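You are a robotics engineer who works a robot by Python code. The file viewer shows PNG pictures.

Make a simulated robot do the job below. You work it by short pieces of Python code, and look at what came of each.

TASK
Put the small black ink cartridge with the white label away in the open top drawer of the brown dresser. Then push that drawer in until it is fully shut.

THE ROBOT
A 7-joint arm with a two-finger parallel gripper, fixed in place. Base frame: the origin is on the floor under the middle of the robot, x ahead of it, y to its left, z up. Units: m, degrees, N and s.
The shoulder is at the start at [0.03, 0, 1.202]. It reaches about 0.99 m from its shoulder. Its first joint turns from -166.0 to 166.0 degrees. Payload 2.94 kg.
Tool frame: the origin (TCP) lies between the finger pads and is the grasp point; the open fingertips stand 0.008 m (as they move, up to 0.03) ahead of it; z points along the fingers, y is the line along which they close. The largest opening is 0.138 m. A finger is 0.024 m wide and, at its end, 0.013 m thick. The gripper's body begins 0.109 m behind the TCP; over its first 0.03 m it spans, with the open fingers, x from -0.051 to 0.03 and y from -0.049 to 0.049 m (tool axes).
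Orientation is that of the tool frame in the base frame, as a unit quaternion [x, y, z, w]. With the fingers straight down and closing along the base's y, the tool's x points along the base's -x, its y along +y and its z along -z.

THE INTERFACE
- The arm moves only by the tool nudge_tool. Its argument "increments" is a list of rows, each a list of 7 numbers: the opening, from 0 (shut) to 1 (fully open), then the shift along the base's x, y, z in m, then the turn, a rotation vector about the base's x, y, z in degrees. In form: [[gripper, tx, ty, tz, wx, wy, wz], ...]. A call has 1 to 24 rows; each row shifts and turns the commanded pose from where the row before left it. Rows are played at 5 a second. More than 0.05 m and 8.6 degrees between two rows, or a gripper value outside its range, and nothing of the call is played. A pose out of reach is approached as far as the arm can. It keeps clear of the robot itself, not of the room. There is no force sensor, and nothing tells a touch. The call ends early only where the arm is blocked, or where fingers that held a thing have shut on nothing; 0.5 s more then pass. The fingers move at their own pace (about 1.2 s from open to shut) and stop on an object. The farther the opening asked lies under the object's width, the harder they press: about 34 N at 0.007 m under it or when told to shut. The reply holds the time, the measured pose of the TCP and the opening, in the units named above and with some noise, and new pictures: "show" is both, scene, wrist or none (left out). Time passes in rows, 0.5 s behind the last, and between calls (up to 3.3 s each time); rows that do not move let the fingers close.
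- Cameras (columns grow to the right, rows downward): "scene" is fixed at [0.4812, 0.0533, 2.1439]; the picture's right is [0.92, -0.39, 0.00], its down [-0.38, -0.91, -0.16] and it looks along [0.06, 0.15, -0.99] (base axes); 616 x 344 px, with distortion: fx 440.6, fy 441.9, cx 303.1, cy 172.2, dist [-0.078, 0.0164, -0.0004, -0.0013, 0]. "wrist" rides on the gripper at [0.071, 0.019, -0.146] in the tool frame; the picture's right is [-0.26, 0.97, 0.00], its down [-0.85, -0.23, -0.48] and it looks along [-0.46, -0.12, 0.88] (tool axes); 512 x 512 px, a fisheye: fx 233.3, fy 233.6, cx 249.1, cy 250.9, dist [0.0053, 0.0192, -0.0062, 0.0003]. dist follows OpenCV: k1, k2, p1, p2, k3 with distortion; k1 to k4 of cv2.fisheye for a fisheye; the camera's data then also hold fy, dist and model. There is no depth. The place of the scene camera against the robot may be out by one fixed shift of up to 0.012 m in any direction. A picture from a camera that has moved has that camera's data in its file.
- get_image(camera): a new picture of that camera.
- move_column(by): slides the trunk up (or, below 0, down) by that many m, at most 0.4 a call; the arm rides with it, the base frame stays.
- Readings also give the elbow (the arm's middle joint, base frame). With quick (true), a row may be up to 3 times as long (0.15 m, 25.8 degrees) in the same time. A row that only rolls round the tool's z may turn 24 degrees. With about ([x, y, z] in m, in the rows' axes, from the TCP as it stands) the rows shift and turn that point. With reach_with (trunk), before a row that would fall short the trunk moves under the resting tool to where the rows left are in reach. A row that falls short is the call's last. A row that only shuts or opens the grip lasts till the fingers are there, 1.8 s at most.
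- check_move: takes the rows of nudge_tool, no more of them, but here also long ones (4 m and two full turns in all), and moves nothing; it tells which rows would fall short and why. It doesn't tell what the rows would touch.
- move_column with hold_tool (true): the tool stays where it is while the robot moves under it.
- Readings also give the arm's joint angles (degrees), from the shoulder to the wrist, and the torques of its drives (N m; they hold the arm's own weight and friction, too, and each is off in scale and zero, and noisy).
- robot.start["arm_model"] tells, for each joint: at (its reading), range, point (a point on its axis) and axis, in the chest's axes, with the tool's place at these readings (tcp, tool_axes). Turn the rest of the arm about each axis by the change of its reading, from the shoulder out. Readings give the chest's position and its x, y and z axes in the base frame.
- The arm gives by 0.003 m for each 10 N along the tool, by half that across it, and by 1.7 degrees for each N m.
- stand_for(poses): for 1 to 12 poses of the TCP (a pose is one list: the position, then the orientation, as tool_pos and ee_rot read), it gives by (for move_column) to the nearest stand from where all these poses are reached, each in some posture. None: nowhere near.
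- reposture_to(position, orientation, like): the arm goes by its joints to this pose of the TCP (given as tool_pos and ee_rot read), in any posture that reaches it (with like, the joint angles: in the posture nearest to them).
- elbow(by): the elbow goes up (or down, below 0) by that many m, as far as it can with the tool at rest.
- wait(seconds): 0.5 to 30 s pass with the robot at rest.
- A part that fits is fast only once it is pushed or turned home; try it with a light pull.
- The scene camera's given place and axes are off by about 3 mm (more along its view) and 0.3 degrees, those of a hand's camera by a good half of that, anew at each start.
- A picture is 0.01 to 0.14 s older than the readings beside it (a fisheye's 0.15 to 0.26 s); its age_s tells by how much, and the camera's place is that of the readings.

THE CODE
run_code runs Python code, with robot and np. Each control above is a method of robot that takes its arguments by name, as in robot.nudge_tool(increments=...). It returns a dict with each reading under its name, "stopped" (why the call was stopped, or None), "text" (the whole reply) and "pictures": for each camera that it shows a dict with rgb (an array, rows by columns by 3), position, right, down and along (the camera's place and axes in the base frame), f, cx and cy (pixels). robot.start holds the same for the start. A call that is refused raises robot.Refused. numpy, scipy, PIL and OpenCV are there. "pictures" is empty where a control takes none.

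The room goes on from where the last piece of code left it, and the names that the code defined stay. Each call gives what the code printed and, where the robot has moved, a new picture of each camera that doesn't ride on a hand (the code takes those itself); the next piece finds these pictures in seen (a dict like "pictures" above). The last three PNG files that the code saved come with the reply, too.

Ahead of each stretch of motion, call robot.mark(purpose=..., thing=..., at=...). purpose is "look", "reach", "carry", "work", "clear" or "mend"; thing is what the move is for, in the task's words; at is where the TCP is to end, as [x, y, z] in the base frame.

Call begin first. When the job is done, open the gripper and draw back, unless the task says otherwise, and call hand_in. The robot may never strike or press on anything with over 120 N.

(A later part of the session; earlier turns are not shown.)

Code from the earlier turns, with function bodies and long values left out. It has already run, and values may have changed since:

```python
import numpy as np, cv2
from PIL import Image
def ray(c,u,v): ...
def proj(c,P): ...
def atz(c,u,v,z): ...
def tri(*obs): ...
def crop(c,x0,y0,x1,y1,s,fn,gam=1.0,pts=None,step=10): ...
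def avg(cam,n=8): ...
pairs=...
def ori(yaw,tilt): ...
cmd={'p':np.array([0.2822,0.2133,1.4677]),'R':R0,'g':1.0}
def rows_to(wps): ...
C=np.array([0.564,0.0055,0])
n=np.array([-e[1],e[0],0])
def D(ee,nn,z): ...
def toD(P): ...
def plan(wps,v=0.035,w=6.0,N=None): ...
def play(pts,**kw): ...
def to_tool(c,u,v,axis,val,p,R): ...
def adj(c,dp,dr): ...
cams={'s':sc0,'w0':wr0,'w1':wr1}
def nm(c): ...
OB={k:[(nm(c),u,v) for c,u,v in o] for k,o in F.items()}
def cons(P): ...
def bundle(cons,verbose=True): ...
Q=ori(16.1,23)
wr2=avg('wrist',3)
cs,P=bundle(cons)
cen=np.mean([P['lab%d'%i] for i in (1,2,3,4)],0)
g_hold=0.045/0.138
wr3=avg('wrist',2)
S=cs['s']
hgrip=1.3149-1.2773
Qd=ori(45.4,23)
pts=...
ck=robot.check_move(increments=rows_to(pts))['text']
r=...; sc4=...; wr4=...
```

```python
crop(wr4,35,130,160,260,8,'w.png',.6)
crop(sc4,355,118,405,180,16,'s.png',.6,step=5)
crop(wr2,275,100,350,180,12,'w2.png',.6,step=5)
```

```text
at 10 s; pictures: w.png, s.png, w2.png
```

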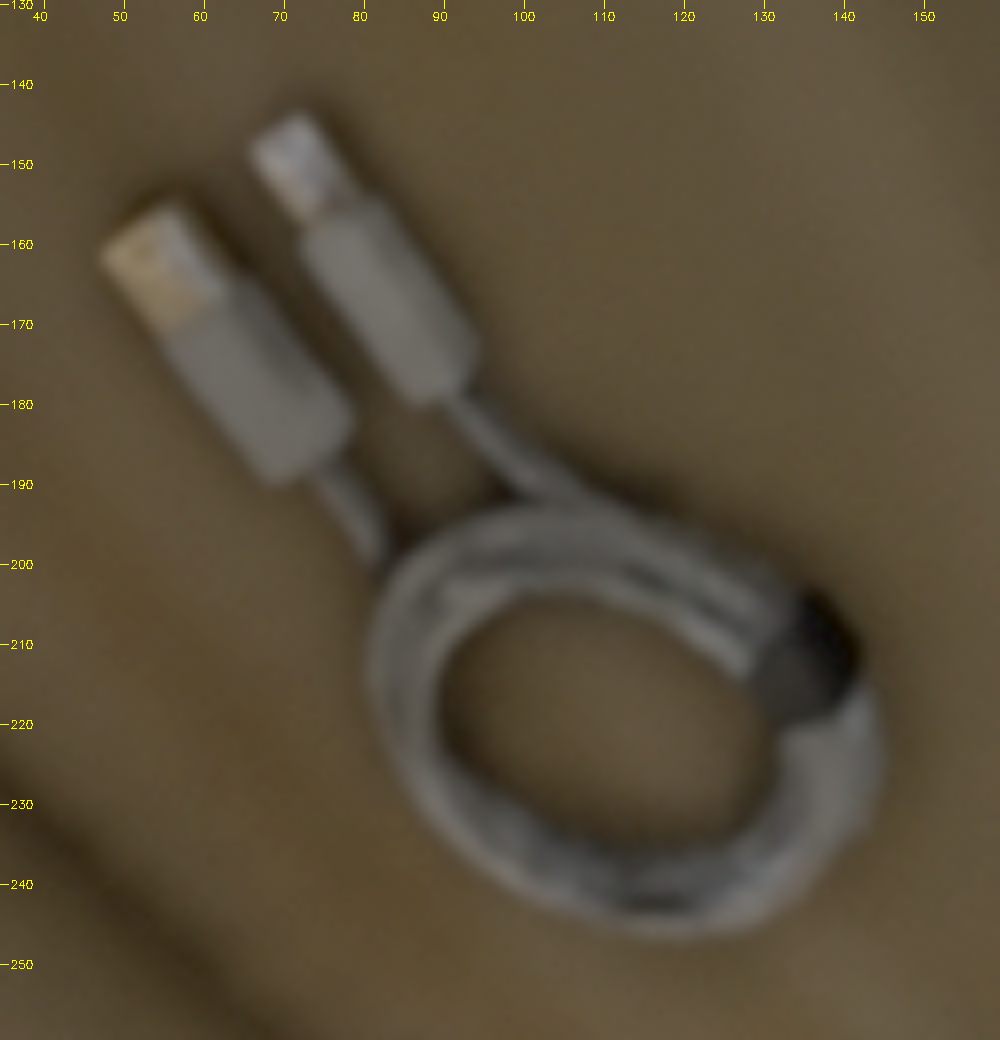

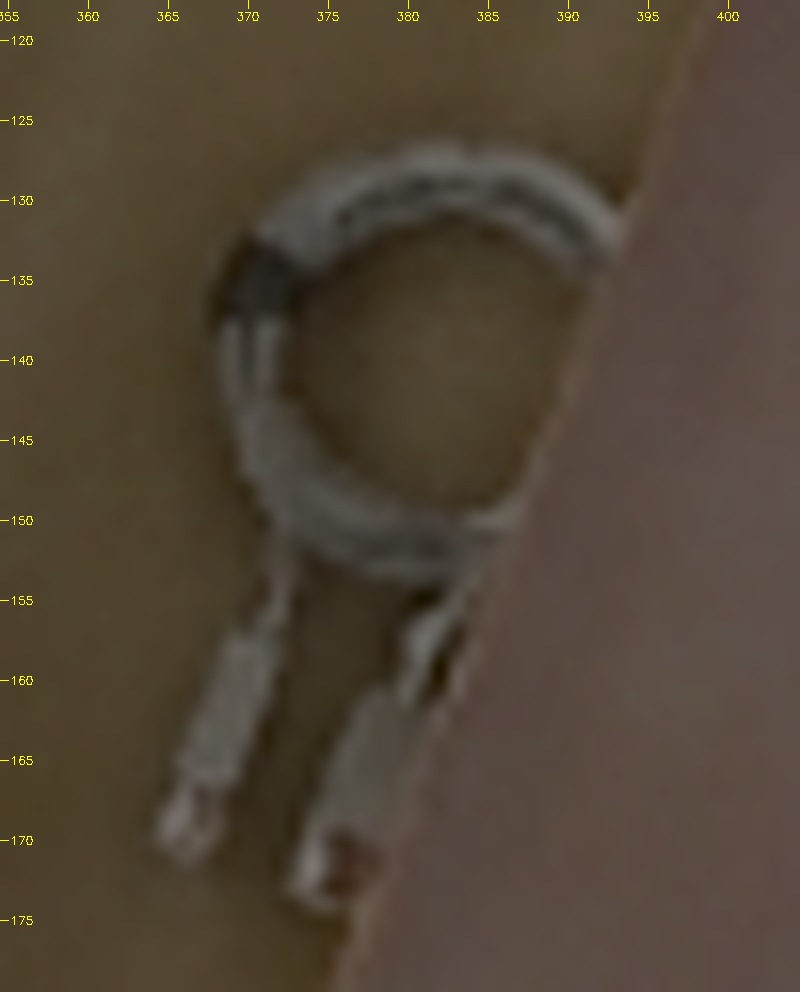

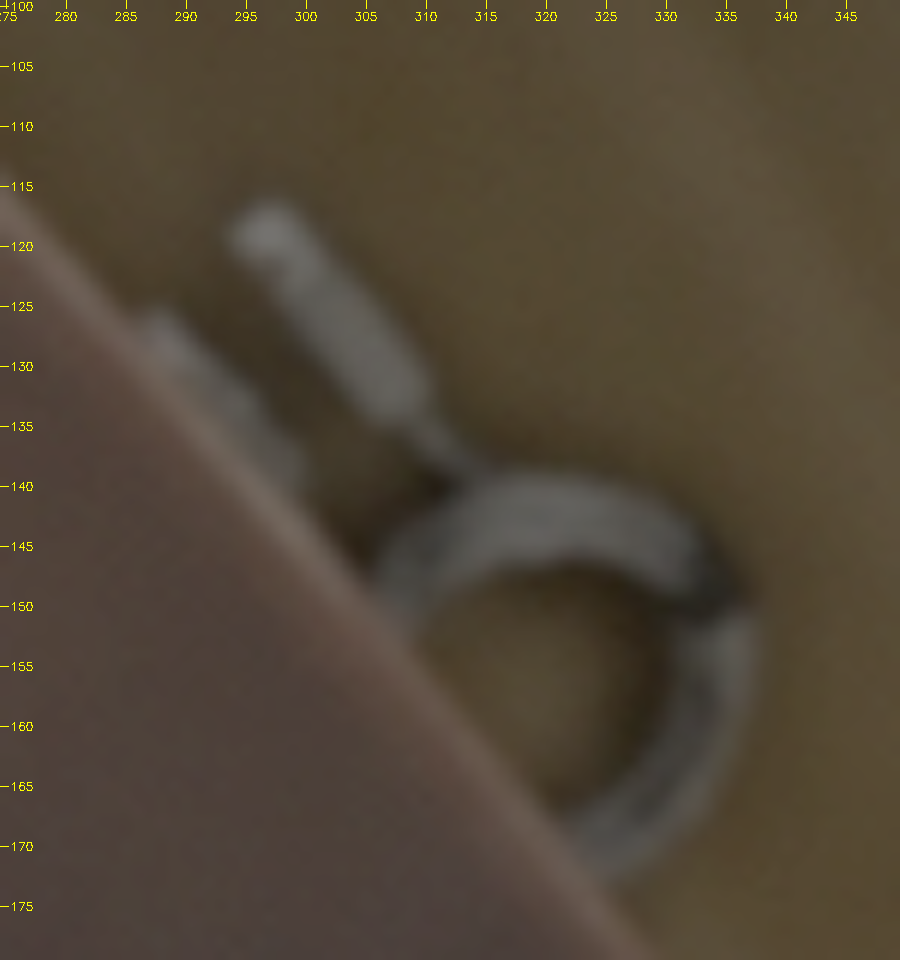

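```python
cams['w4']=wr4
OB['band']=[('s',370.7,135.2),('w0',292.5,307),('w1',329,144.5),('w2',333.8,148),('w4',135,212)]
OB['plug1']=[('s',365.7,171),('w0',265.5,300.5),('w1',294,117),('w2',295.5,117.5),('w4',68.5,146)]
OB['plug1b']=[('s',370.8,157.2),('w2',309,133.8),('w4',90.5,178)]
OB['plug2']=[('s',374.5,174),('w0',262.5,307),('w4',51.5,158)]
OB['floorcorner'].append(('w4',364,243))
cs,P=bundle(cons)
W=cs['w4']
for zf in [1.045,1.05,1.055]:
    print(zf,[toD(atz(W,u,v,zf))[:2] for u,v in [(364,243),(383,60),(380,160),(117,297),(20,210),(60,250),(260,272)]], toD(atz(cs['s'],407,94,zf))[:2],toD(atz(cs['w1'],345,192,zf))[:2])
```

```text
cost 16.09289416941575 cam [-0.0035  0.0001  0.0018  0.0559 -0.192   0.1719  0.0012  0.0004  0.0004
 -0.1529 -0.0189 -0.0608]
lab1 [0.7141 0.085  1.3106] sd [0.0023 0.0015 0.0022] D [ 0.162  -0.051   1.3106] [[0.1, -0.2], [-0.4, -0.3], [0.2, 0.2]]
lab2 [0.7261 0.0446 1.3106] sd [0.0024 0.0015 0.0022] D [ 0.1417 -0.0879  1.3106] [[0.3, 0.2], [0.2, -0.2], [-0.0, 0.0]]
lab3 [0.6914 0.0351 1.3106] sd [0.0022 0.0015 0.0023] D [ 0.1105 -0.0699  1.3106] [[-0.0, 0.2], [0.0, 0.0], [0.0, -0.0]]
lab4 [0.6799 0.0753 1.3106] sd [0.0021 0.0015 0.0023] D [ 0.1311 -0.0336  1.3106] [[-0.0, -0.2], [0.0, -0.0], [-0.1, -0.0]]
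paper2 [ 0.8423 -0.0206  1.2839] sd [0.0033 0.0019 0.0025] D [ 0.1768 -0.2165  1.2839] [[0.1, 0.0], [0.7, 0.0], [-0.6, -0.1]]
paper3 [1.0099 0.1668 1.284 ] sd [0.0044 0.0023 0.0026] D [ 0.4279 -0.2042  1.284 ] [[0.1, -0.0], [-0.0, -0.3]]
paper4 [0.9157 0.2508 1.2839] sd [0.0037 0.0025 0.0026] D [ 0.4215 -0.0782  1.2839] [[-0.4, -0.2], [-0.3, 0.2]]
corner [0.5549 0.0118 1.2789] sd [0.0018 0.0016 0.0025] D [-0.0019  0.0109  1.2789] [[-0.6, -0.4], [-0.6, 0.1], [1.3, -0.5]]
backcorner [ 0.9054 -0.3353  1.2782] sd [0.0041 0.0039 0.0027] D [-0.003  -0.4824  1.2782] [[-0.5, 0.1], [-0.1, 1.6]]
band [0.7353 0.2361 1.0667] sd [0.0026 0.0018 0.0028] D [0.2845 0.04   1.0667] [[-0.1, 0.2], [-0.1, 0.6], [-0.1, -0.1], [-0.1, 0.0], [0.2, 0.1]]
plug1 [0.6876 0.1591 1.0623] sd [0.0022 0.0016 0.0026] D [0.1961 0.0199 1.0623] [[0.1, -0.0], [0.1, 0.5], [0.2, 0.7], [0.2, 0.4], [-0.0, -0.8]]
floorcorner [0.6647 0.5025 1.0656] sd [0.0031 0.0064 0.0055] D [0.4246 0.2773 1.0656] [[0.2, 0.0], [0.6, -0.0], [-0.2, -0.2]]
frontfar [0.6694 0.5304 1.2423] sd [0.0032 0.006  0.0051] D [0.4478 0.2935 1.2423] [[-0.1, 0.0], [-0.1, 0.1]]
sidefartop [0.6682 0.5227 1.1999] sd [0.0033 0.0062 0.0058] D [0.4414 0.289  1.1999] [[-0.1, 0.0], [-0.1, 0.1]]
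cb3 [0.6903 0.0279 1.2801] sd [0.0022 0.0015 0.0026] D [ 0.1046 -0.0742  1.2801] [[-0.7, -0.2], [-0.1, 0.1]]
cb4 [0.6753 0.0804 1.28  ] sd [0.0021 0.0015 0.0026] D [ 0.1315 -0.0266  1.28  ] [[0.7, -0.4], [0.0, 0.0]]
ct3 [0.6903 0.0276 1.3095] sd [0.0022 0.0015 0.0023] D [ 0.1044 -0.0744  1.3095] [[-0.0, 0.1], [-0.2, -0.2], [0.5, 0.1]]
ct4 [0.6751 0.0807 1.3095] sd [0.0021 0.0015 0.0023] D [ 0.1316 -0.0263  1.3095] [[-0.1, 0.1], [0.1, 0.3], [-0.3, 0.3]]
plug1b [0.7131 0.1855 1.0645] sd [0.0025 0.0017 0.0029] D [0.2329 0.0202 1.0645] [[0.0, 0.0], [-0.0, -0.1], [0.0, 0.0]]
plug2 [0.7035 0.1438 1.0655] sd [0.0028 0.002  0.0034] D [ 0.1964 -0.0022  1.0655] [[-0.2, -0.1], [-0.5, -0.6], [-0.0, 0.2]]
1.045 [array([0.4552, 0.2914]), array([0.2075, 0.2912]), array([0.3128, 0.2939]), array([ 0.4491, -0.1292]), array([ 0.2253, -0.1251]), array([ 0.3085, -0.1274]), array([0.4644, 0.1285])] [ 0.4303 -0.0121] [0.4396 0.0064]
1.05 [array([0.4479, 0.2881]), array([0.2066, 0.2878]), array([0.3092, 0.2905]), array([ 0.4419, -0.1216]), array([ 0.2239, -0.1176]), array([ 0.305 , -0.1198]), array([0.4568, 0.1294])] [ 0.4283 -0.0117] [0.4346 0.0066]
1.055 [array([0.4406, 0.2847]), array([0.2058, 0.2845]), array([0.3056, 0.2871]), array([ 0.4347, -0.1139]), array([ 0.2226, -0.11  ]), array([ 0.3015, -0.1122]), array([0.4492, 0.1303])] [ 0.4262 -0.0112] [0.4296 0.0068]
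at 10 s; pictures: none, as the robot has not moved
```

```python
T=D(.295,.145,1.095)
robot.mark(purpose='carry',thing='small black ink cartridge',at=[float(x) for x in T])
r=play([(D(.295,.145,z_),Qd,g_hold) for z_ in (1.119,1.106,1.099,1.095)])
wr5=avg('wrist',3)
crop(wr5,0,100,400,340,3,'w.png',.6,step=20)
crop(wr5,150,150,350,310,5,'w2.png',.6)
crop(wr4,150,150,350,310,5,'w3.png',.6)
```

```text
time_s: 10.7
tool_pos: [0.6684, 0.3179, 1.0934]
ee_rot: [-0.378, 0.904, 0.079, 0.184]
width: 0.0559
joint angles: [-23.8, 43.9, -1.1, 67.1, 12.7, 48.1, -28.9]
joint torques: [-0.07, -21.31, 0.73, -8.64, 0.29, -0.78, 0.02]
elbow: [0.2797, 0.1079, 1.4395]
joints allow a turn about the tool's z of: [220.0, -170.0]
trunk travel left (down, up): [-0.423, 0.031]
chest position: [0.0002, 0.0003, 1.2019]
chest axes: [[1.0, 0.0, -0.0001], [0.0, 1.0, -0.0001], [0.0001, 0.0001, 1.0]]
cmd [0.6679 0.3174 1.095 ] err [ 0.0005  0.0005 -0.0016] [0.2204 0.0826 0.0271]
at 11 s; pictures: scene, w.png, w2.png, w3.png
```

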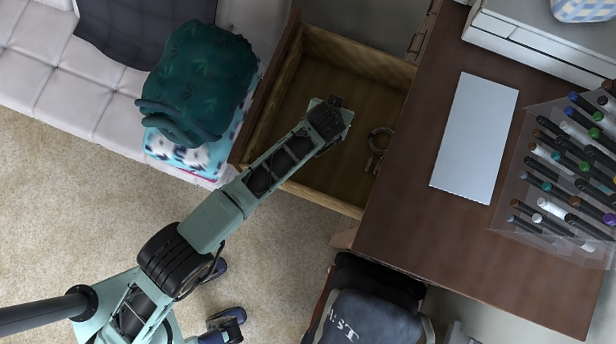

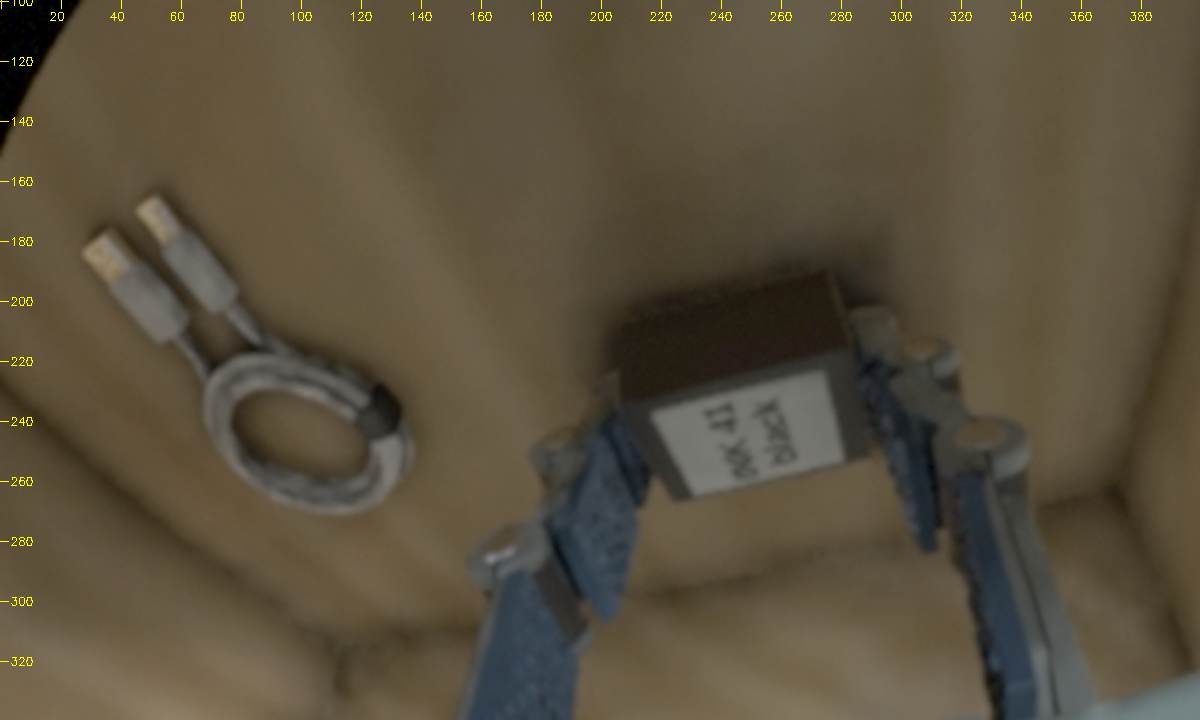

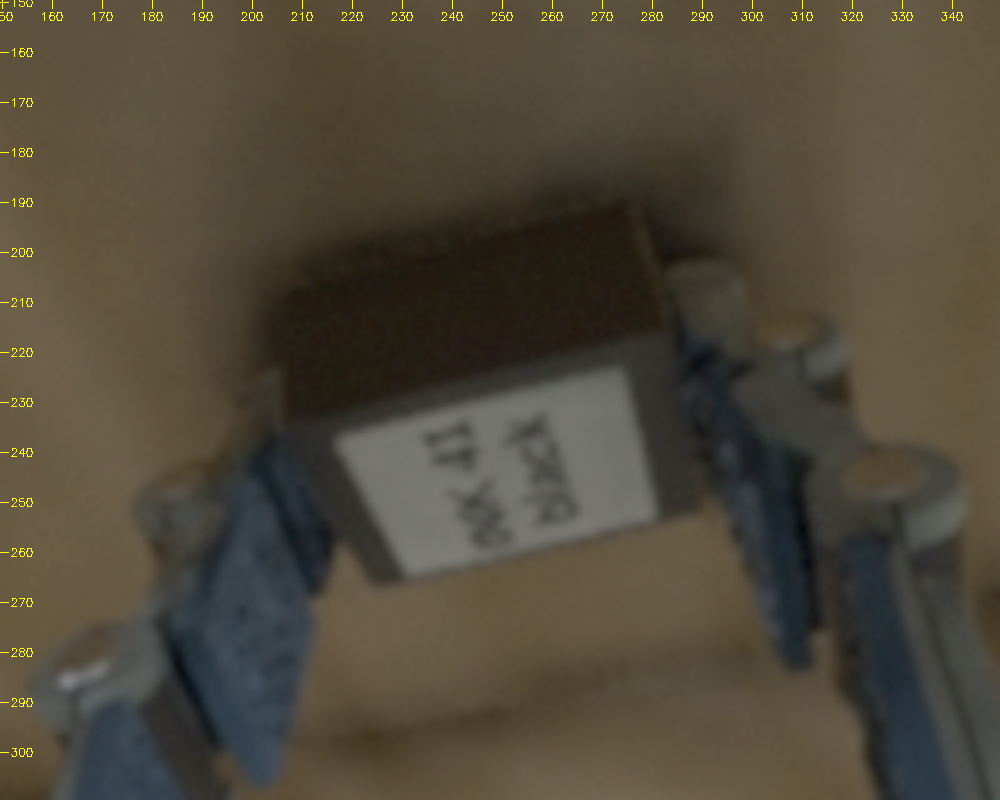

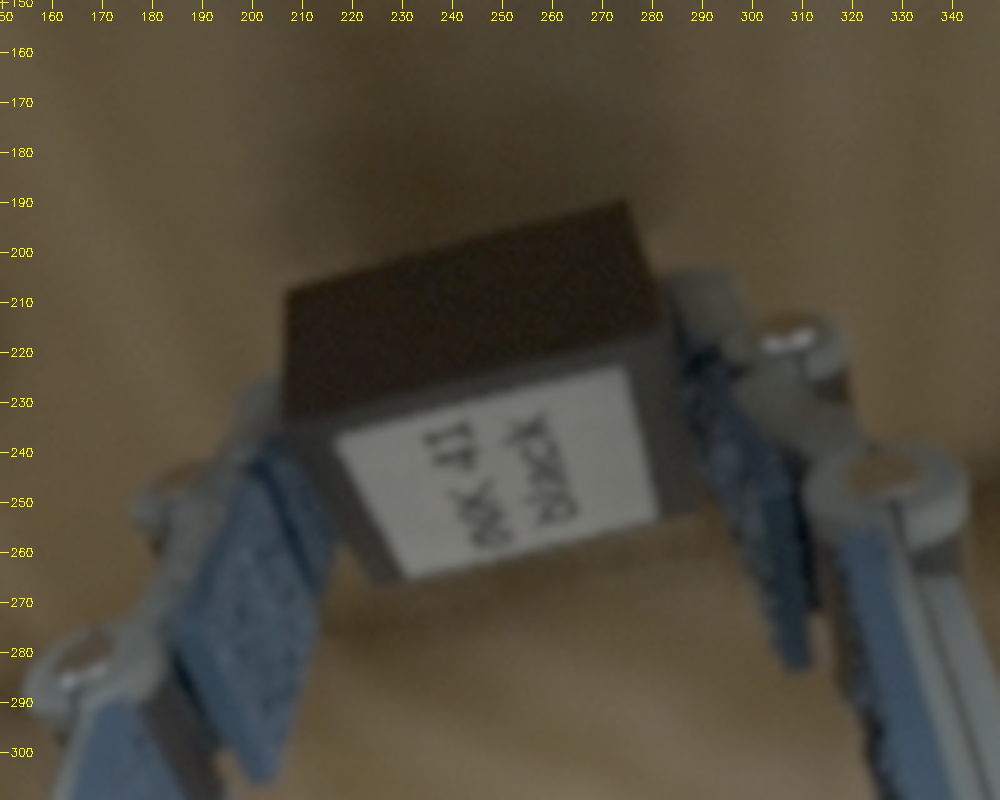

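```python
r=play([(D(.295,.145,1.092),Qd,g_hold)])
wr6=avg('wrist',3)
crop(wr6,150,150,350,310,5,'w2.png',.6)
```

```text
time_s: 11.2
tool_pos: [0.6679, 0.3169, 1.0923]
ee_rot: [-0.377, 0.904, 0.078, 0.184]
width: 0.0559
joint angles: [-23.7, 43.9, -1.1, 67.5, 12.7, 47.8, -29.0]
joint torques: [-0.79, -19.36, -0.53, -8.24, 0.12, -0.39, 0.06]
elbow: [0.2797, 0.1079, 1.4395]
joints allow a turn about the tool's z of: [220.0, -170.0]
trunk travel left (down, up): [-0.423, 0.031]
chest position: [-0.0, 0.0003, 1.202]
chest axes: [[1.0, 0.0, 0.0002], [0.0, 1.0, 0.0], [-0.0002, 0.0, 1.0]]
cmd [0.6679 0.3174 1.092 ] err [ 0.     -0.0005  0.0003] [ 0.138   0.0481 -0.0976]
at 11 s; pictures: scene, w2.png
```

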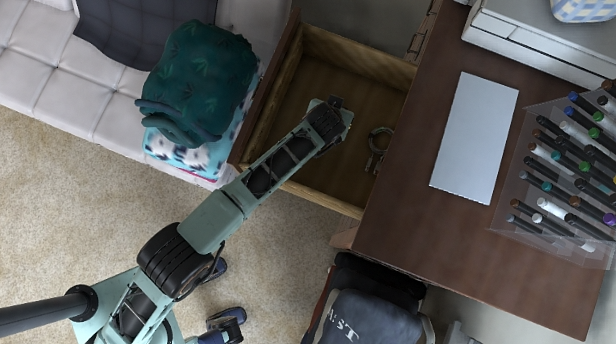

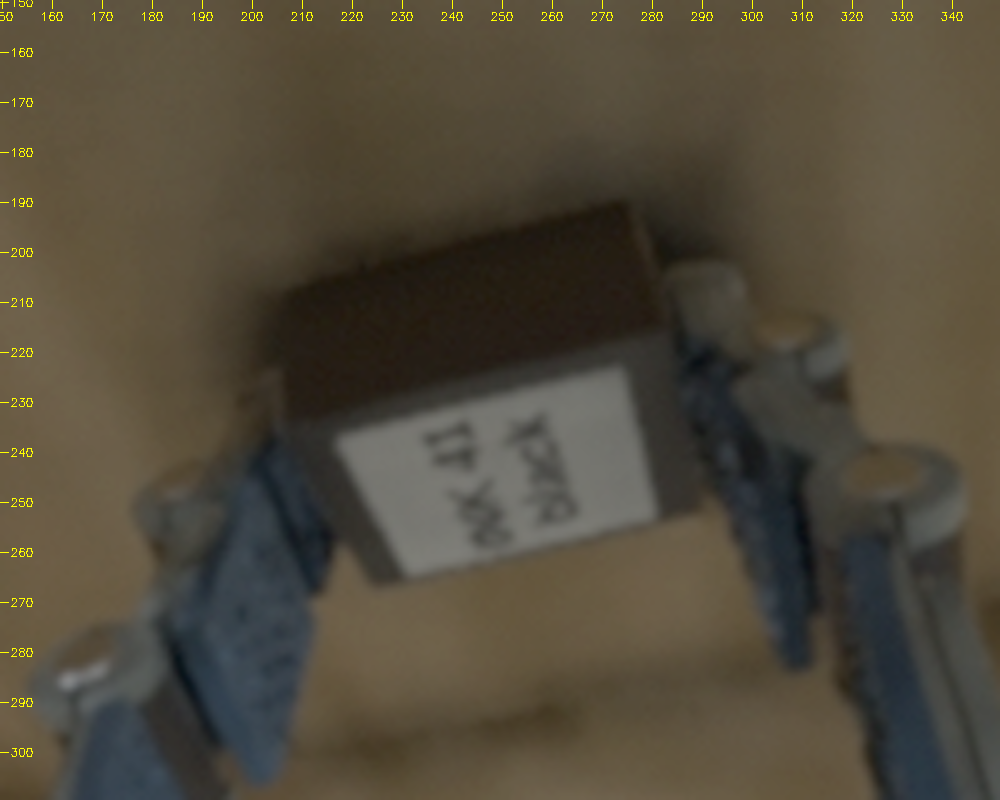

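```python
def atn(c,u,v,nn):
    o,d=ray(c,u,v); return toD(o+d*(nn-(o-C)@n)/(d@n))
for u,v in [(340,243),(368,264),(347,249),(353,241)]:
    print('handle',atn(cs['w0'],u,v,.309),atn(cs['w0'],u,v,.335))
print('bag',tri((cs['s'],138,103),(cs['w0'],365,99)))
Qp=ori(-44.6,50)
pre=D(.259,.365,1.208)
g_rel=.082/.138
sav=dict(cmd); cmd['g']=g_rel
pts_out=plan([(D(.283,.147,1.16),ori(42,23),g_rel),(D(.268,.20,1.285),ori(15,27),.35),(D(.26,.335,1.305),ori(-22,40),0.0),(D(.259,.368,1.265),ori(-36,46),0.0),(pre,Qp,0.0)],v=.033,w=7)
print(len(pts_out),robot.check_move(increments=rows_to(pts_out))['text'])
cmd.update(sav)
def box(x,y,z,k=7): return np.array(np.meshgrid(np.linspace(*x,k),np.linspace(*y,k),np.linspace(*z,k))).reshape(3,-1).T
def hand(w): return np.vstack([box((-.012,.012),(-w/2-.015,w/2+.015),(0,.03)),box((-.015,.015),(-max(w/2+.035,.05),max(w/2+.035,.05)),(-.109,0)),box((-.075,.04),(-.07,.07),(-.2,-.109)),box((.04,.10),(-.01,.05),(-.18,-.13)),box((-.05,.05),(-.06,.06),(-.32,-.2))])
obst={'front':((.069,.448),(.275,.309),(1.02,1.243)),'near':((.075,.095),(-.1,.3),(1.03,1.2)),'far':((.425,.445),(-.1,.3),(1.03,1.2)),'dresser':((-.005,.9),(-.49,.011),(1.245,1.28)),'handle':((.2,.32),(.309,.34),(1.10,1.16))}
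def clear(p,R,w):
    X=np.array([toD(x) for x in R.apply(hand(w))+p]); o={}
    for k,b in obst.items():
        b=np.array(b); o[k]=round(float(np.linalg.norm(np.maximum(0,np.maximum(b[:,0]-X,X-b[:,1])),axis=1).min()),3)
    return o
for i,(p_,R_,g_) in enumerate(pts_out): print(toD(p_),round(g_,2),clear(p_,R_,pts_out[max(i-2,0)][2]*.138))
```

```text
handle [0.2288 0.309  1.1294] [0.1482 0.335  1.254 ]
handle [0.3178 0.309  1.1582] [0.2144 0.335  1.2754]
handle [0.2458 0.309  1.1447] [0.1609 0.335  1.2654]
handle [0.3516 0.309  0.9933] [0.2395 0.335  1.153 ]
bag (array([0.1624, 0.6654, 0.8096]), [0.0013, 0.0013])
18 every row is in reach
[0.2928 0.1442 1.1033] 0.59 {'front': 0.054, 'near': 0.044, 'far': 0.109, 'dresser': 0.063, 'handle': 0.088}
[0.2884 0.144  1.1272] 0.59 {'front': 0.053, 'near': 0.049, 'far': 0.112, 'dresser': 0.059, 'handle': 0.088}
[0.2832 0.1468 1.1583] 0.59 {'front': 0.05, 'near': 0.06, 'far': 0.116, 'dresser': 0.061, 'handle': 0.086}
[0.2792 0.1536 1.1921] 0.54 {'front': 0.04, 'near': 0.081, 'far': 0.114, 'dresser': 0.069, 'handle': 0.082}
[0.2756 0.1649 1.2287] 0.48 {'front': 0.031, 'near': 0.111, 'far': 0.112, 'dresser': 0.078, 'handle': 0.092}
[0.2723 0.1792 1.261 ] 0.43 {'front': 0.026, 'near': 0.14, 'far': 0.118, 'dresser': 0.096, 'handle': 0.107}
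[0.2691 0.1949 1.2819] 0.37 {'front': 0.035, 'near': 0.15, 'far': 0.127, 'dresser': 0.118, 'handle': 0.116}
[0.2659 0.2123 1.2892] 0.31 {'front': 0.032, 'near': 0.148, 'far': 0.132, 'dresser': 0.142, 'handle': 0.115}
[0.2637 0.235  1.2946] 0.25 {'front': 0.023, 'near': 0.148, 'far': 0.137, 'dresser': 0.172, 'handle': 0.112}
[0.2623 0.261  1.2989] 0.19 {'front': 0.024, 'near': 0.149, 'far': 0.143, 'dresser': 0.205, 'handle': 0.11}
[0.2613 0.2877 1.3022] 0.13 {'front': 0.027, 'near': 0.15, 'far': 0.148, 'dresser': 0.236, 'handle': 0.111}
[0.2607 0.3127 1.3042] 0.07 {'front': 0.03, 'near': 0.151, 'far': 0.154, 'dresser': 0.264, 'handle': 0.113}
[0.2601 0.3336 1.305 ] 0.0 {'front': 0.032, 'near': 0.151, 'far': 0.16, 'dresser': 0.287, 'handle': 0.114}
[0.2594 0.3527 1.2954] 0.0 {'front': 0.035, 'near': 0.15, 'far': 0.163, 'dresser': 0.308, 'handle': 0.105}
[0.259  0.3669 1.2726] 0.0 {'front': 0.031, 'near': 0.146, 'far': 0.156, 'dresser': 0.324, 'handle': 0.084}
[0.259  0.3678 1.2465] 0.0 {'front': 0.027, 'near': 0.139, 'far': 0.143, 'dresser': 0.325, 'handle': 0.059}
[0.259  0.3664 1.2211] 0.0 {'front': 0.026, 'near': 0.131, 'far': 0.133, 'dresser': 0.326, 'handle': 0.034}
[0.259 0.365 1.208] 0.0 {'front': 0.025, 'near': 0.128, 'far': 0.13, 'dresser': 0.327, 'handle': 0.022}
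at 11 s; pictures: scene
```

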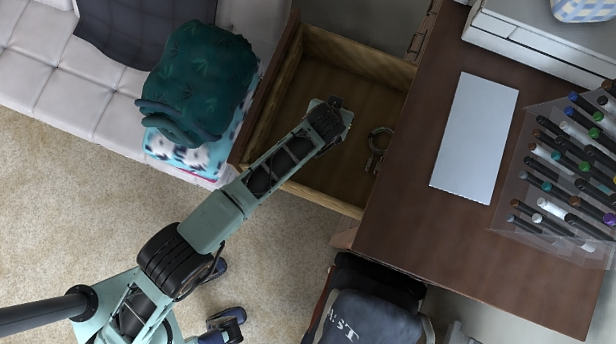

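```python
up=D(.278,.147,1.185)
robot.mark(purpose='clear',thing='small black ink cartridge',at=[float(x) for x in up])
cmd['g']=g_rel
r=play([(cmd['p'],cmd['R'],g_rel)]+plan([(up,ori(40,23),g_rel)],N=4))
wr7=robot.get_image(camera='wrist')['pictures']['wrist']
crop(wr7,0,0,512,400,2,'w2.png',.6,step=20)
pre=D(.259,.365,1.215)
if r['stopped'] is None and r['width']>.075:
    pts=plan([(D(.268,.20,1.292),ori(15,27),.35),(D(.26,.335,1.31),ori(-22,40),0.0),(D(.259,.368,1.268),ori(-36,46),0.0),(pre,Qp,0.0)],v=.033,w=7)
    ck=robot.check_move(increments=rows_to(pts))['text'];print(len(pts),ck)
    if ck.startswith('every'):
        robot.mark(purpose='reach',thing='top drawer of the brown dresser',at=[float(x) for x in pre])
        r=play(pts)
        wr8=avg('wrist',3); sc8=avg('scene',3)
        crop(wr8,0,0,512,400,2,'w.png',.6,step=20)
        Image.fromarray(sc8['rgb']).resize((616*2,344*2),Image.LANCZOS).save('s.png')
```

```text
time_s: 13.1
tool_pos: [0.6548, 0.3083, 1.1839]
ee_rot: [-0.335, 0.921, 0.068, 0.188]
width: 0.0815
joint angles: [-26.0, 37.1, -4.0, 64.2, 10.5, 57.0, -20.8]
joint torques: [0.01, -19.6, 0.24, -9.46, 0.27, -0.65, -0.04]
elbow: [0.2515, 0.1048, 1.468]
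joints allow a turn about the tool's z of: [210.0, -170.0]
trunk travel left (down, up): [-0.423, 0.031]
chest position: [0.0002, 0.0003, 1.2019]
chest axes: [[1.0, 0.0, -0.0001], [0.0, 1.0, 0.0], [0.0001, 0.0, 1.0]]
cmd [0.6545 0.3067 1.185 ] err [ 0.0003  0.0016 -0.0011] [ 0.0073 -0.0715 -0.032 ]
16 every row is in reach
time_s: 16.8
tool_pos: [0.488, 0.4453, 1.2154]
ee_rot: [0.344, 0.837, -0.16, 0.393]
width: 0.0
joint angles: [-74.0, 58.3, -36.2, 38.8, -19.8, 94.6, 95.5]
joint torques: [0.07, -21.86, -3.53, -6.88, -1.29, 0.12, -0.03]
elbow: [0.1385, 0.3034, 1.365]
joints allow a turn about the tool's z of: [80.0, -280.0]
trunk travel left (down, up): [-0.423, 0.031]
chest position: [0.0001, 0.0003, 1.2011]
chest axes: [[1.0, 0.0, 0.0], [0.0, 1.0, 0.0001], [0.0, -0.0001, 1.0]]
cmd [0.486  0.4462 1.215 ] err [ 0.002  -0.0009  0.0004] [-0.0671 -0.2758 -0.0164]
at 17 s; pictures: scene, w2.png, w.png, s.png
```

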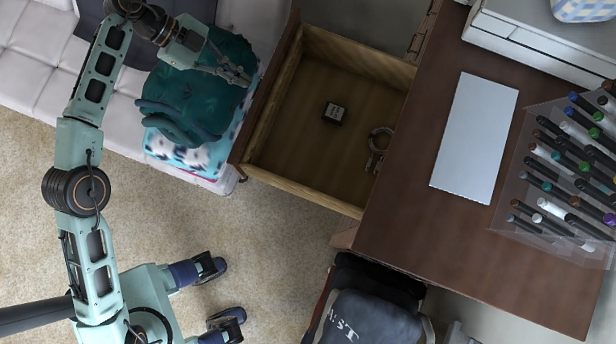

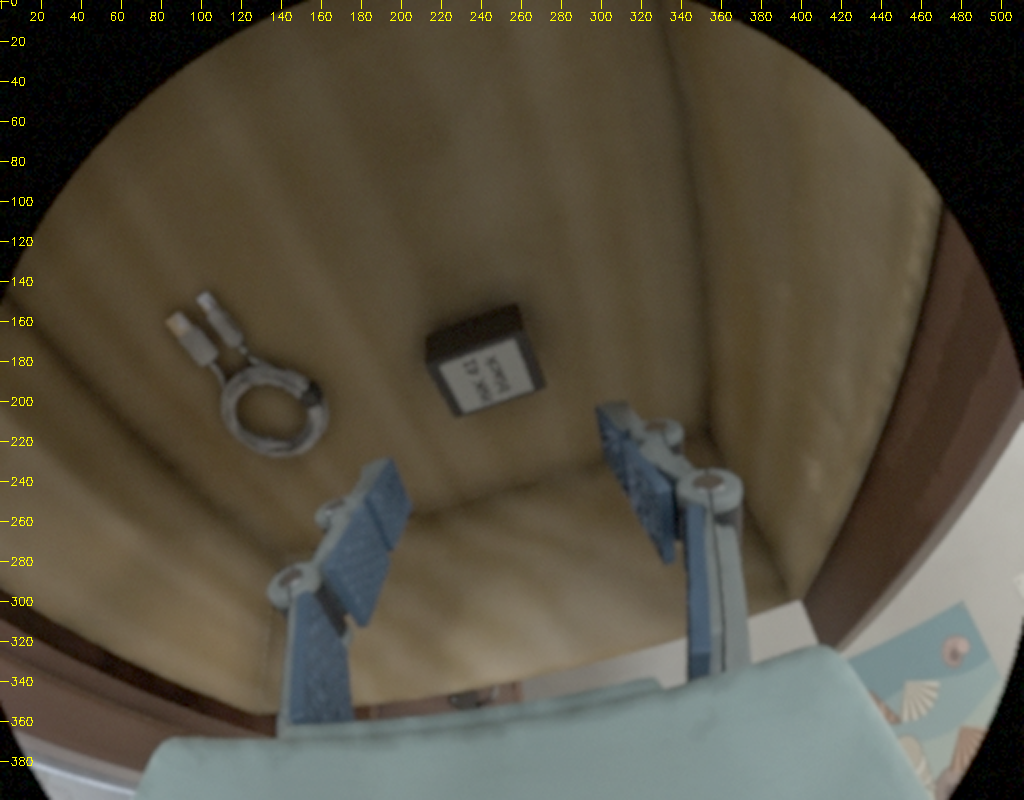

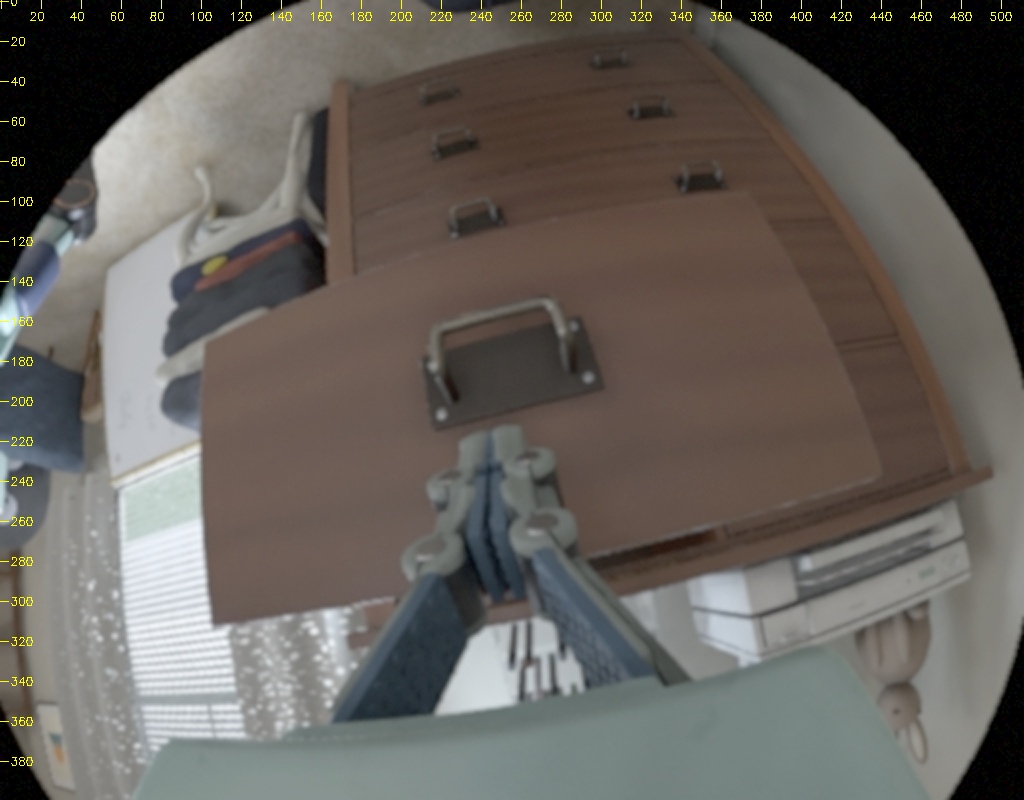

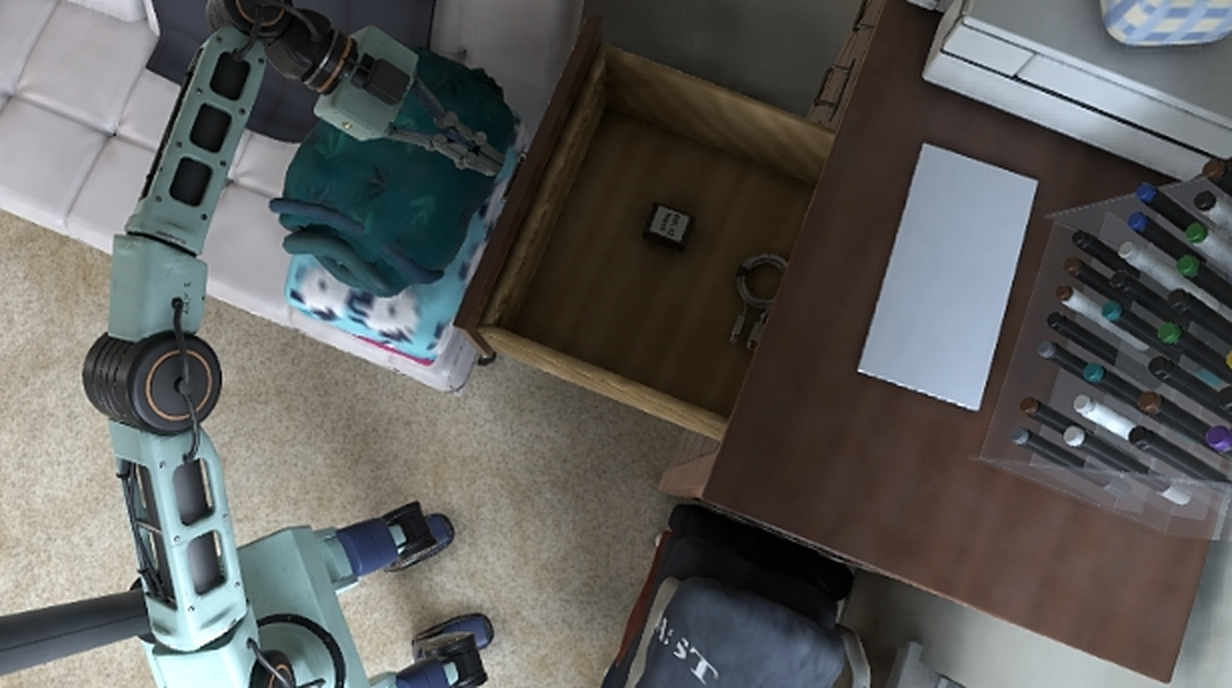

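```python
cams['w8']=wr8
OB['fn']=[('s',227,162),('w0',297,232),('w8',106,311.5)]
OB['ff']=[('s',294.5,7),('w8',440.5,237.5)]
OB['fbn']=[('w0',283.5,200),('w8',102.5,171.5)]
OB['corner'].append(('w8',173.5,323))
cs,P=bundle(cons)
for u,v in [(217,214),(301,193),(210,178),(290,158)]: print('plate',atn(cs['w8'],u,v,.308))
crop(sc8,400,0,450,75,12,'s.png',.7,step=5)
crop(sc8,215,55,285,115,12,'s2.png',.7,step=5,pts=[proj(cs['s'],np.array(r['tool_pos'])+Qp.apply([x,0,.03])) for x in (-.012,.012)])
for z_ in (1.15,1.155,1.16): print(toD(atz(cs['s'],427,29,z_)),toD(atz(cs['s'],415,60,z_)))
```

```text
cost 17.493080282130137 cam [-0.0036 -0.0003 -0.0006  0.0432 -0.1755  0.157   0.001   0.0007  0.0004
 -0.1958 -0.0086 -0.0768]
lab1 [0.7149 0.085  1.3104] sd [0.0017 0.0012 0.0018] D [ 0.1625 -0.0516  1.3104] [[0.1, -0.2], [-0.4, -0.3], [0.2, 0.2]]
lab2 [0.7269 0.0444 1.3104] sd [0.0017 0.0012 0.0018] D [ 0.1421 -0.0887  1.3104] [[0.3, 0.2], [0.2, -0.1], [-0.0, 0.0]]
lab3 [0.6921 0.0348 1.3104] sd [0.0016 0.0012 0.0018] D [ 0.1108 -0.0706  1.3104] [[-0.0, 0.2], [-0.0, 0.0], [0.1, -0.0]]
lab4 [0.6806 0.0751 1.3104] sd [0.0015 0.0012 0.0018] D [ 0.1315 -0.0341  1.3104] [[-0.0, -0.2], [0.0, -0.0], [-0.1, -0.0]]
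paper2 [ 0.8435 -0.021   1.2838] sd [0.0024 0.0016 0.002 ] D [ 0.1774 -0.2177  1.2838] [[0.1, 0.0], [0.7, 0.0], [-0.6, -0.2]]
paper3 [1.0115 0.167  1.2838] sd [0.003  0.0018 0.0021] D [ 0.4292 -0.2053  1.2838] [[0.1, -0.1], [-0.0, -0.4]]
paper4 [0.917  0.2512 1.2838] sd [0.0026 0.0019 0.0021] D [ 0.4228 -0.0788  1.2838] [[-0.4, -0.2], [-0.3, 0.2]]
corner [0.5551 0.0114 1.2785] sd [0.0015 0.0014 0.002 ] D [-0.002   0.0105  1.2785] [[-0.6, -0.4], [-0.6, 0.0], [1.3, -0.9], [0.7, 0.6]]
backcorner [ 0.907  -0.3369  1.2778] sd [0.0031 0.0032 0.0022] D [-0.003  -0.4847  1.2778] [[-0.5, 0.2], [-0.1, 1.5]]
band [0.7358 0.236  1.0669] sd [0.0021 0.0015 0.0025] D [0.2848 0.0395 1.0669] [[-0.1, 0.3], [-0.1, 0.4], [-0.0, -0.1], [-0.1, 0.1], [0.2, 0.0]]
plug1 [0.6881 0.159  1.0624] sd [0.0018 0.0013 0.0023] D [0.1964 0.0194 1.0624] [[0.1, 0.0], [0.1, 0.4], [0.2, 0.7], [0.2, 0.5], [-0.0, -0.8]]
floorcorner [0.6653 0.5031 1.0654] sd [0.0028 0.0059 0.0052] D [0.4254 0.2773 1.0654] [[0.2, 0.1], [0.7, 0.0], [-0.2, -0.2]]
frontfar [0.67   0.5315 1.242 ] sd [0.0028 0.005  0.0048] D [0.449  0.2939 1.242 ] [[-0.1, 0.0], [-0.1, 0.1]]
sidefartop [0.6687 0.5238 1.1994] sd [0.0029 0.0053 0.0054] D [0.4426 0.2894 1.1994] [[-0.1, 0.0], [-0.0, 0.1]]
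cb3 [0.6911 0.0276 1.2797] sd [0.0017 0.0013 0.0021] D [ 0.105  -0.075   1.2797] [[-0.7, -0.3], [-0.1, 0.0]]
cb4 [0.676  0.0803 1.2796] sd [0.0016 0.0012 0.0021] D [ 0.1319 -0.0272  1.2796] [[0.7, -0.5], [0.0, 0.0]]
ct3 [0.691  0.0273 1.3093] sd [0.0016 0.0013 0.0019] D [ 0.1047 -0.0752  1.3093] [[-0.1, 0.2], [-0.2, -0.2], [0.5, 0.1]]
ct4 [0.6758 0.0806 1.3092] sd [0.0016 0.0012 0.0019] D [ 0.132  -0.0269  1.3092] [[-0.1, 0.1], [0.1, 0.3], [-0.3, 0.3]]
plug1b [0.7136 0.1854 1.0646] sd [0.0022 0.0014 0.0026] D [0.2332 0.0198 1.0646] [[0.0, 0.1], [0.0, -0.0], [0.0, 0.0]]
plug2 [0.704  0.1436 1.0657] sd [0.0025 0.0018 0.0032] D [ 0.1967 -0.0027  1.0657] [[-0.2, -0.1], [-0.5, -0.8], [-0.0, 0.3]]
fn [0.3946 0.2725 1.2418] sd [0.0014 0.0016 0.0019] D [0.0711 0.3081 1.2418] [[0.0, 0.1], [0.0, -0.1], [0.1, 0.0]]
ff [0.6604 0.5399 1.2442] sd [0.0023 0.0014 0.0018] D [0.4482 0.3066 1.2442] [[-0.0, -0.1], [-0.1, -0.0]]
fbn [0.394  0.2745 1.0523] sd [0.0017 0.0023 0.0027] D [0.0722 0.3099 1.0523] [[0.0, 0.8], [-0.4, -0.2]]
plate [0.2275 0.308  1.1671]
plate [0.3128 0.308  1.1674]
plate [0.2265 0.308  1.1242]
plate [0.3132 0.308  1.1258]
[0.5639 0.0057 1.15  ] [0.4759 0.0075 1.15  ]
[0.5609 0.0062 1.155 ] [0.4734 0.0079 1.155 ]
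[0.558  0.0066 1.16  ] [0.4709 0.0084 1.16  ]
at 17 s; pictures: s.png, s2.png
```

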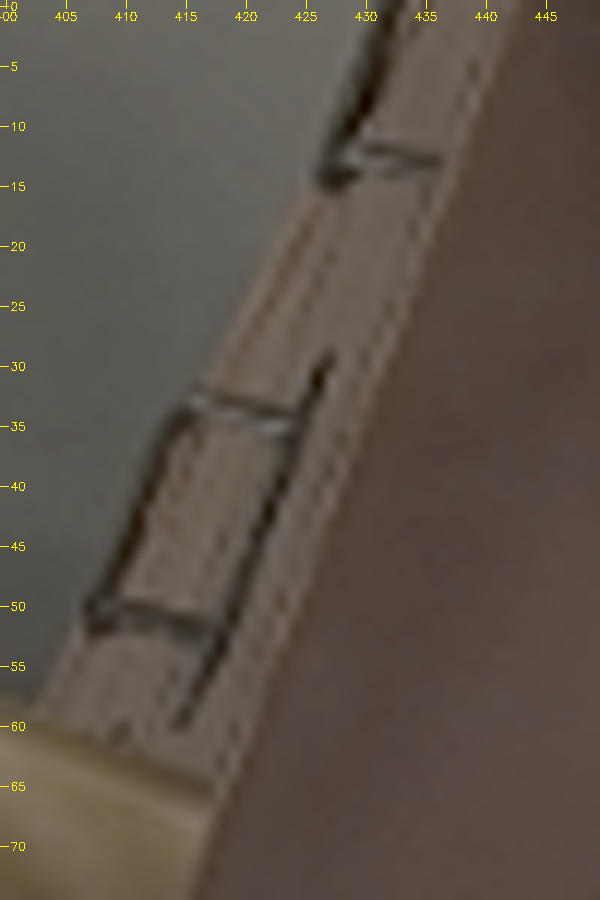

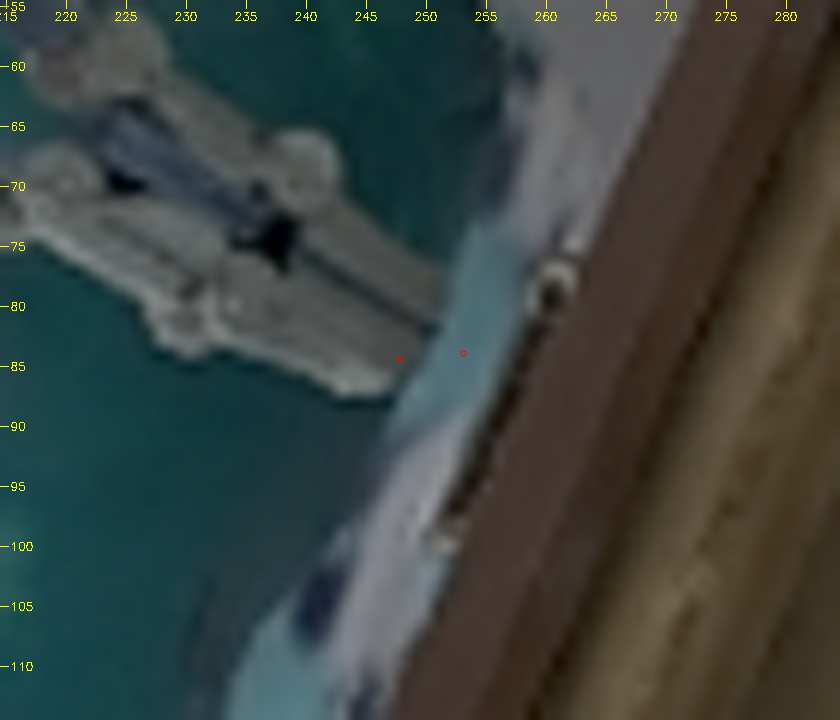

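```python
print('post base',toD(atz(cs['s'],436,13,1.157)),'lower plate',toD(atz(cs['s'],427,29,.96)),toD(atz(cs['s'],415,60,.96)))
ns=[.353,.342,.334,.324,.308]+list(np.linspace(.308,.072,11)[1:])+[.056,.046,.042]
pts=[(D(.259,x,1.215),Qp,0.) for x in ns]
ck=robot.check_move(increments=rows_to(pts))['text'];print(len(pts),ck)
if ck.startswith('every'):
    robot.mark(purpose='work',thing='top drawer of the brown dresser',at=[float(x) for x in D(.259,.022,1.215)])
    r=play(pts)
    print(toD(r['tool_pos']))
    wr9=avg('wrist',3); sc9=avg('scene',3)
    crop(wr9,0,0,512,400,2,'w.png',.6,step=20)
    crop(sc9,300,0,460,260,5,'s.png',.7)
```

```text
post base [ 0.6088 -0.0011  1.157 ] lower plate [ 0.6764 -0.0115  0.96  ] [ 0.5717 -0.0094  0.96  ]
18 every row is in reach
time_s: 20.7
tool_pos: [0.7145, 0.2194, 1.2178]
ee_rot: [0.344, 0.837, -0.162, 0.393]
width: 0.0
joint angles: [-48.8, 53.9, -36.6, 48.1, -20.3, 69.2, 78.9]
joint torques: [1.77, -21.21, -4.89, -6.97, -1.59, -0.89, -0.06]
elbow: [0.2467, 0.2214, 1.3912]
joints allow a turn about the tool's z of: [110.0, -260.0]
trunk travel left (down, up): [-0.423, 0.031]
chest position: [0.0003, -0.0012, 1.201]
chest axes: [[1.0, 0.0, 0.0007], [0.0, 1.0, -0.0002], [-0.0007, 0.0002, 1.0]]
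cmd [0.716  0.2194 1.215 ] err [-0.0015 -0.      0.0028] [-0.2593 -0.1969 -0.106 ]
[0.258  0.043  1.2178]
at 21 s; pictures: scene, w.png, s.png
```

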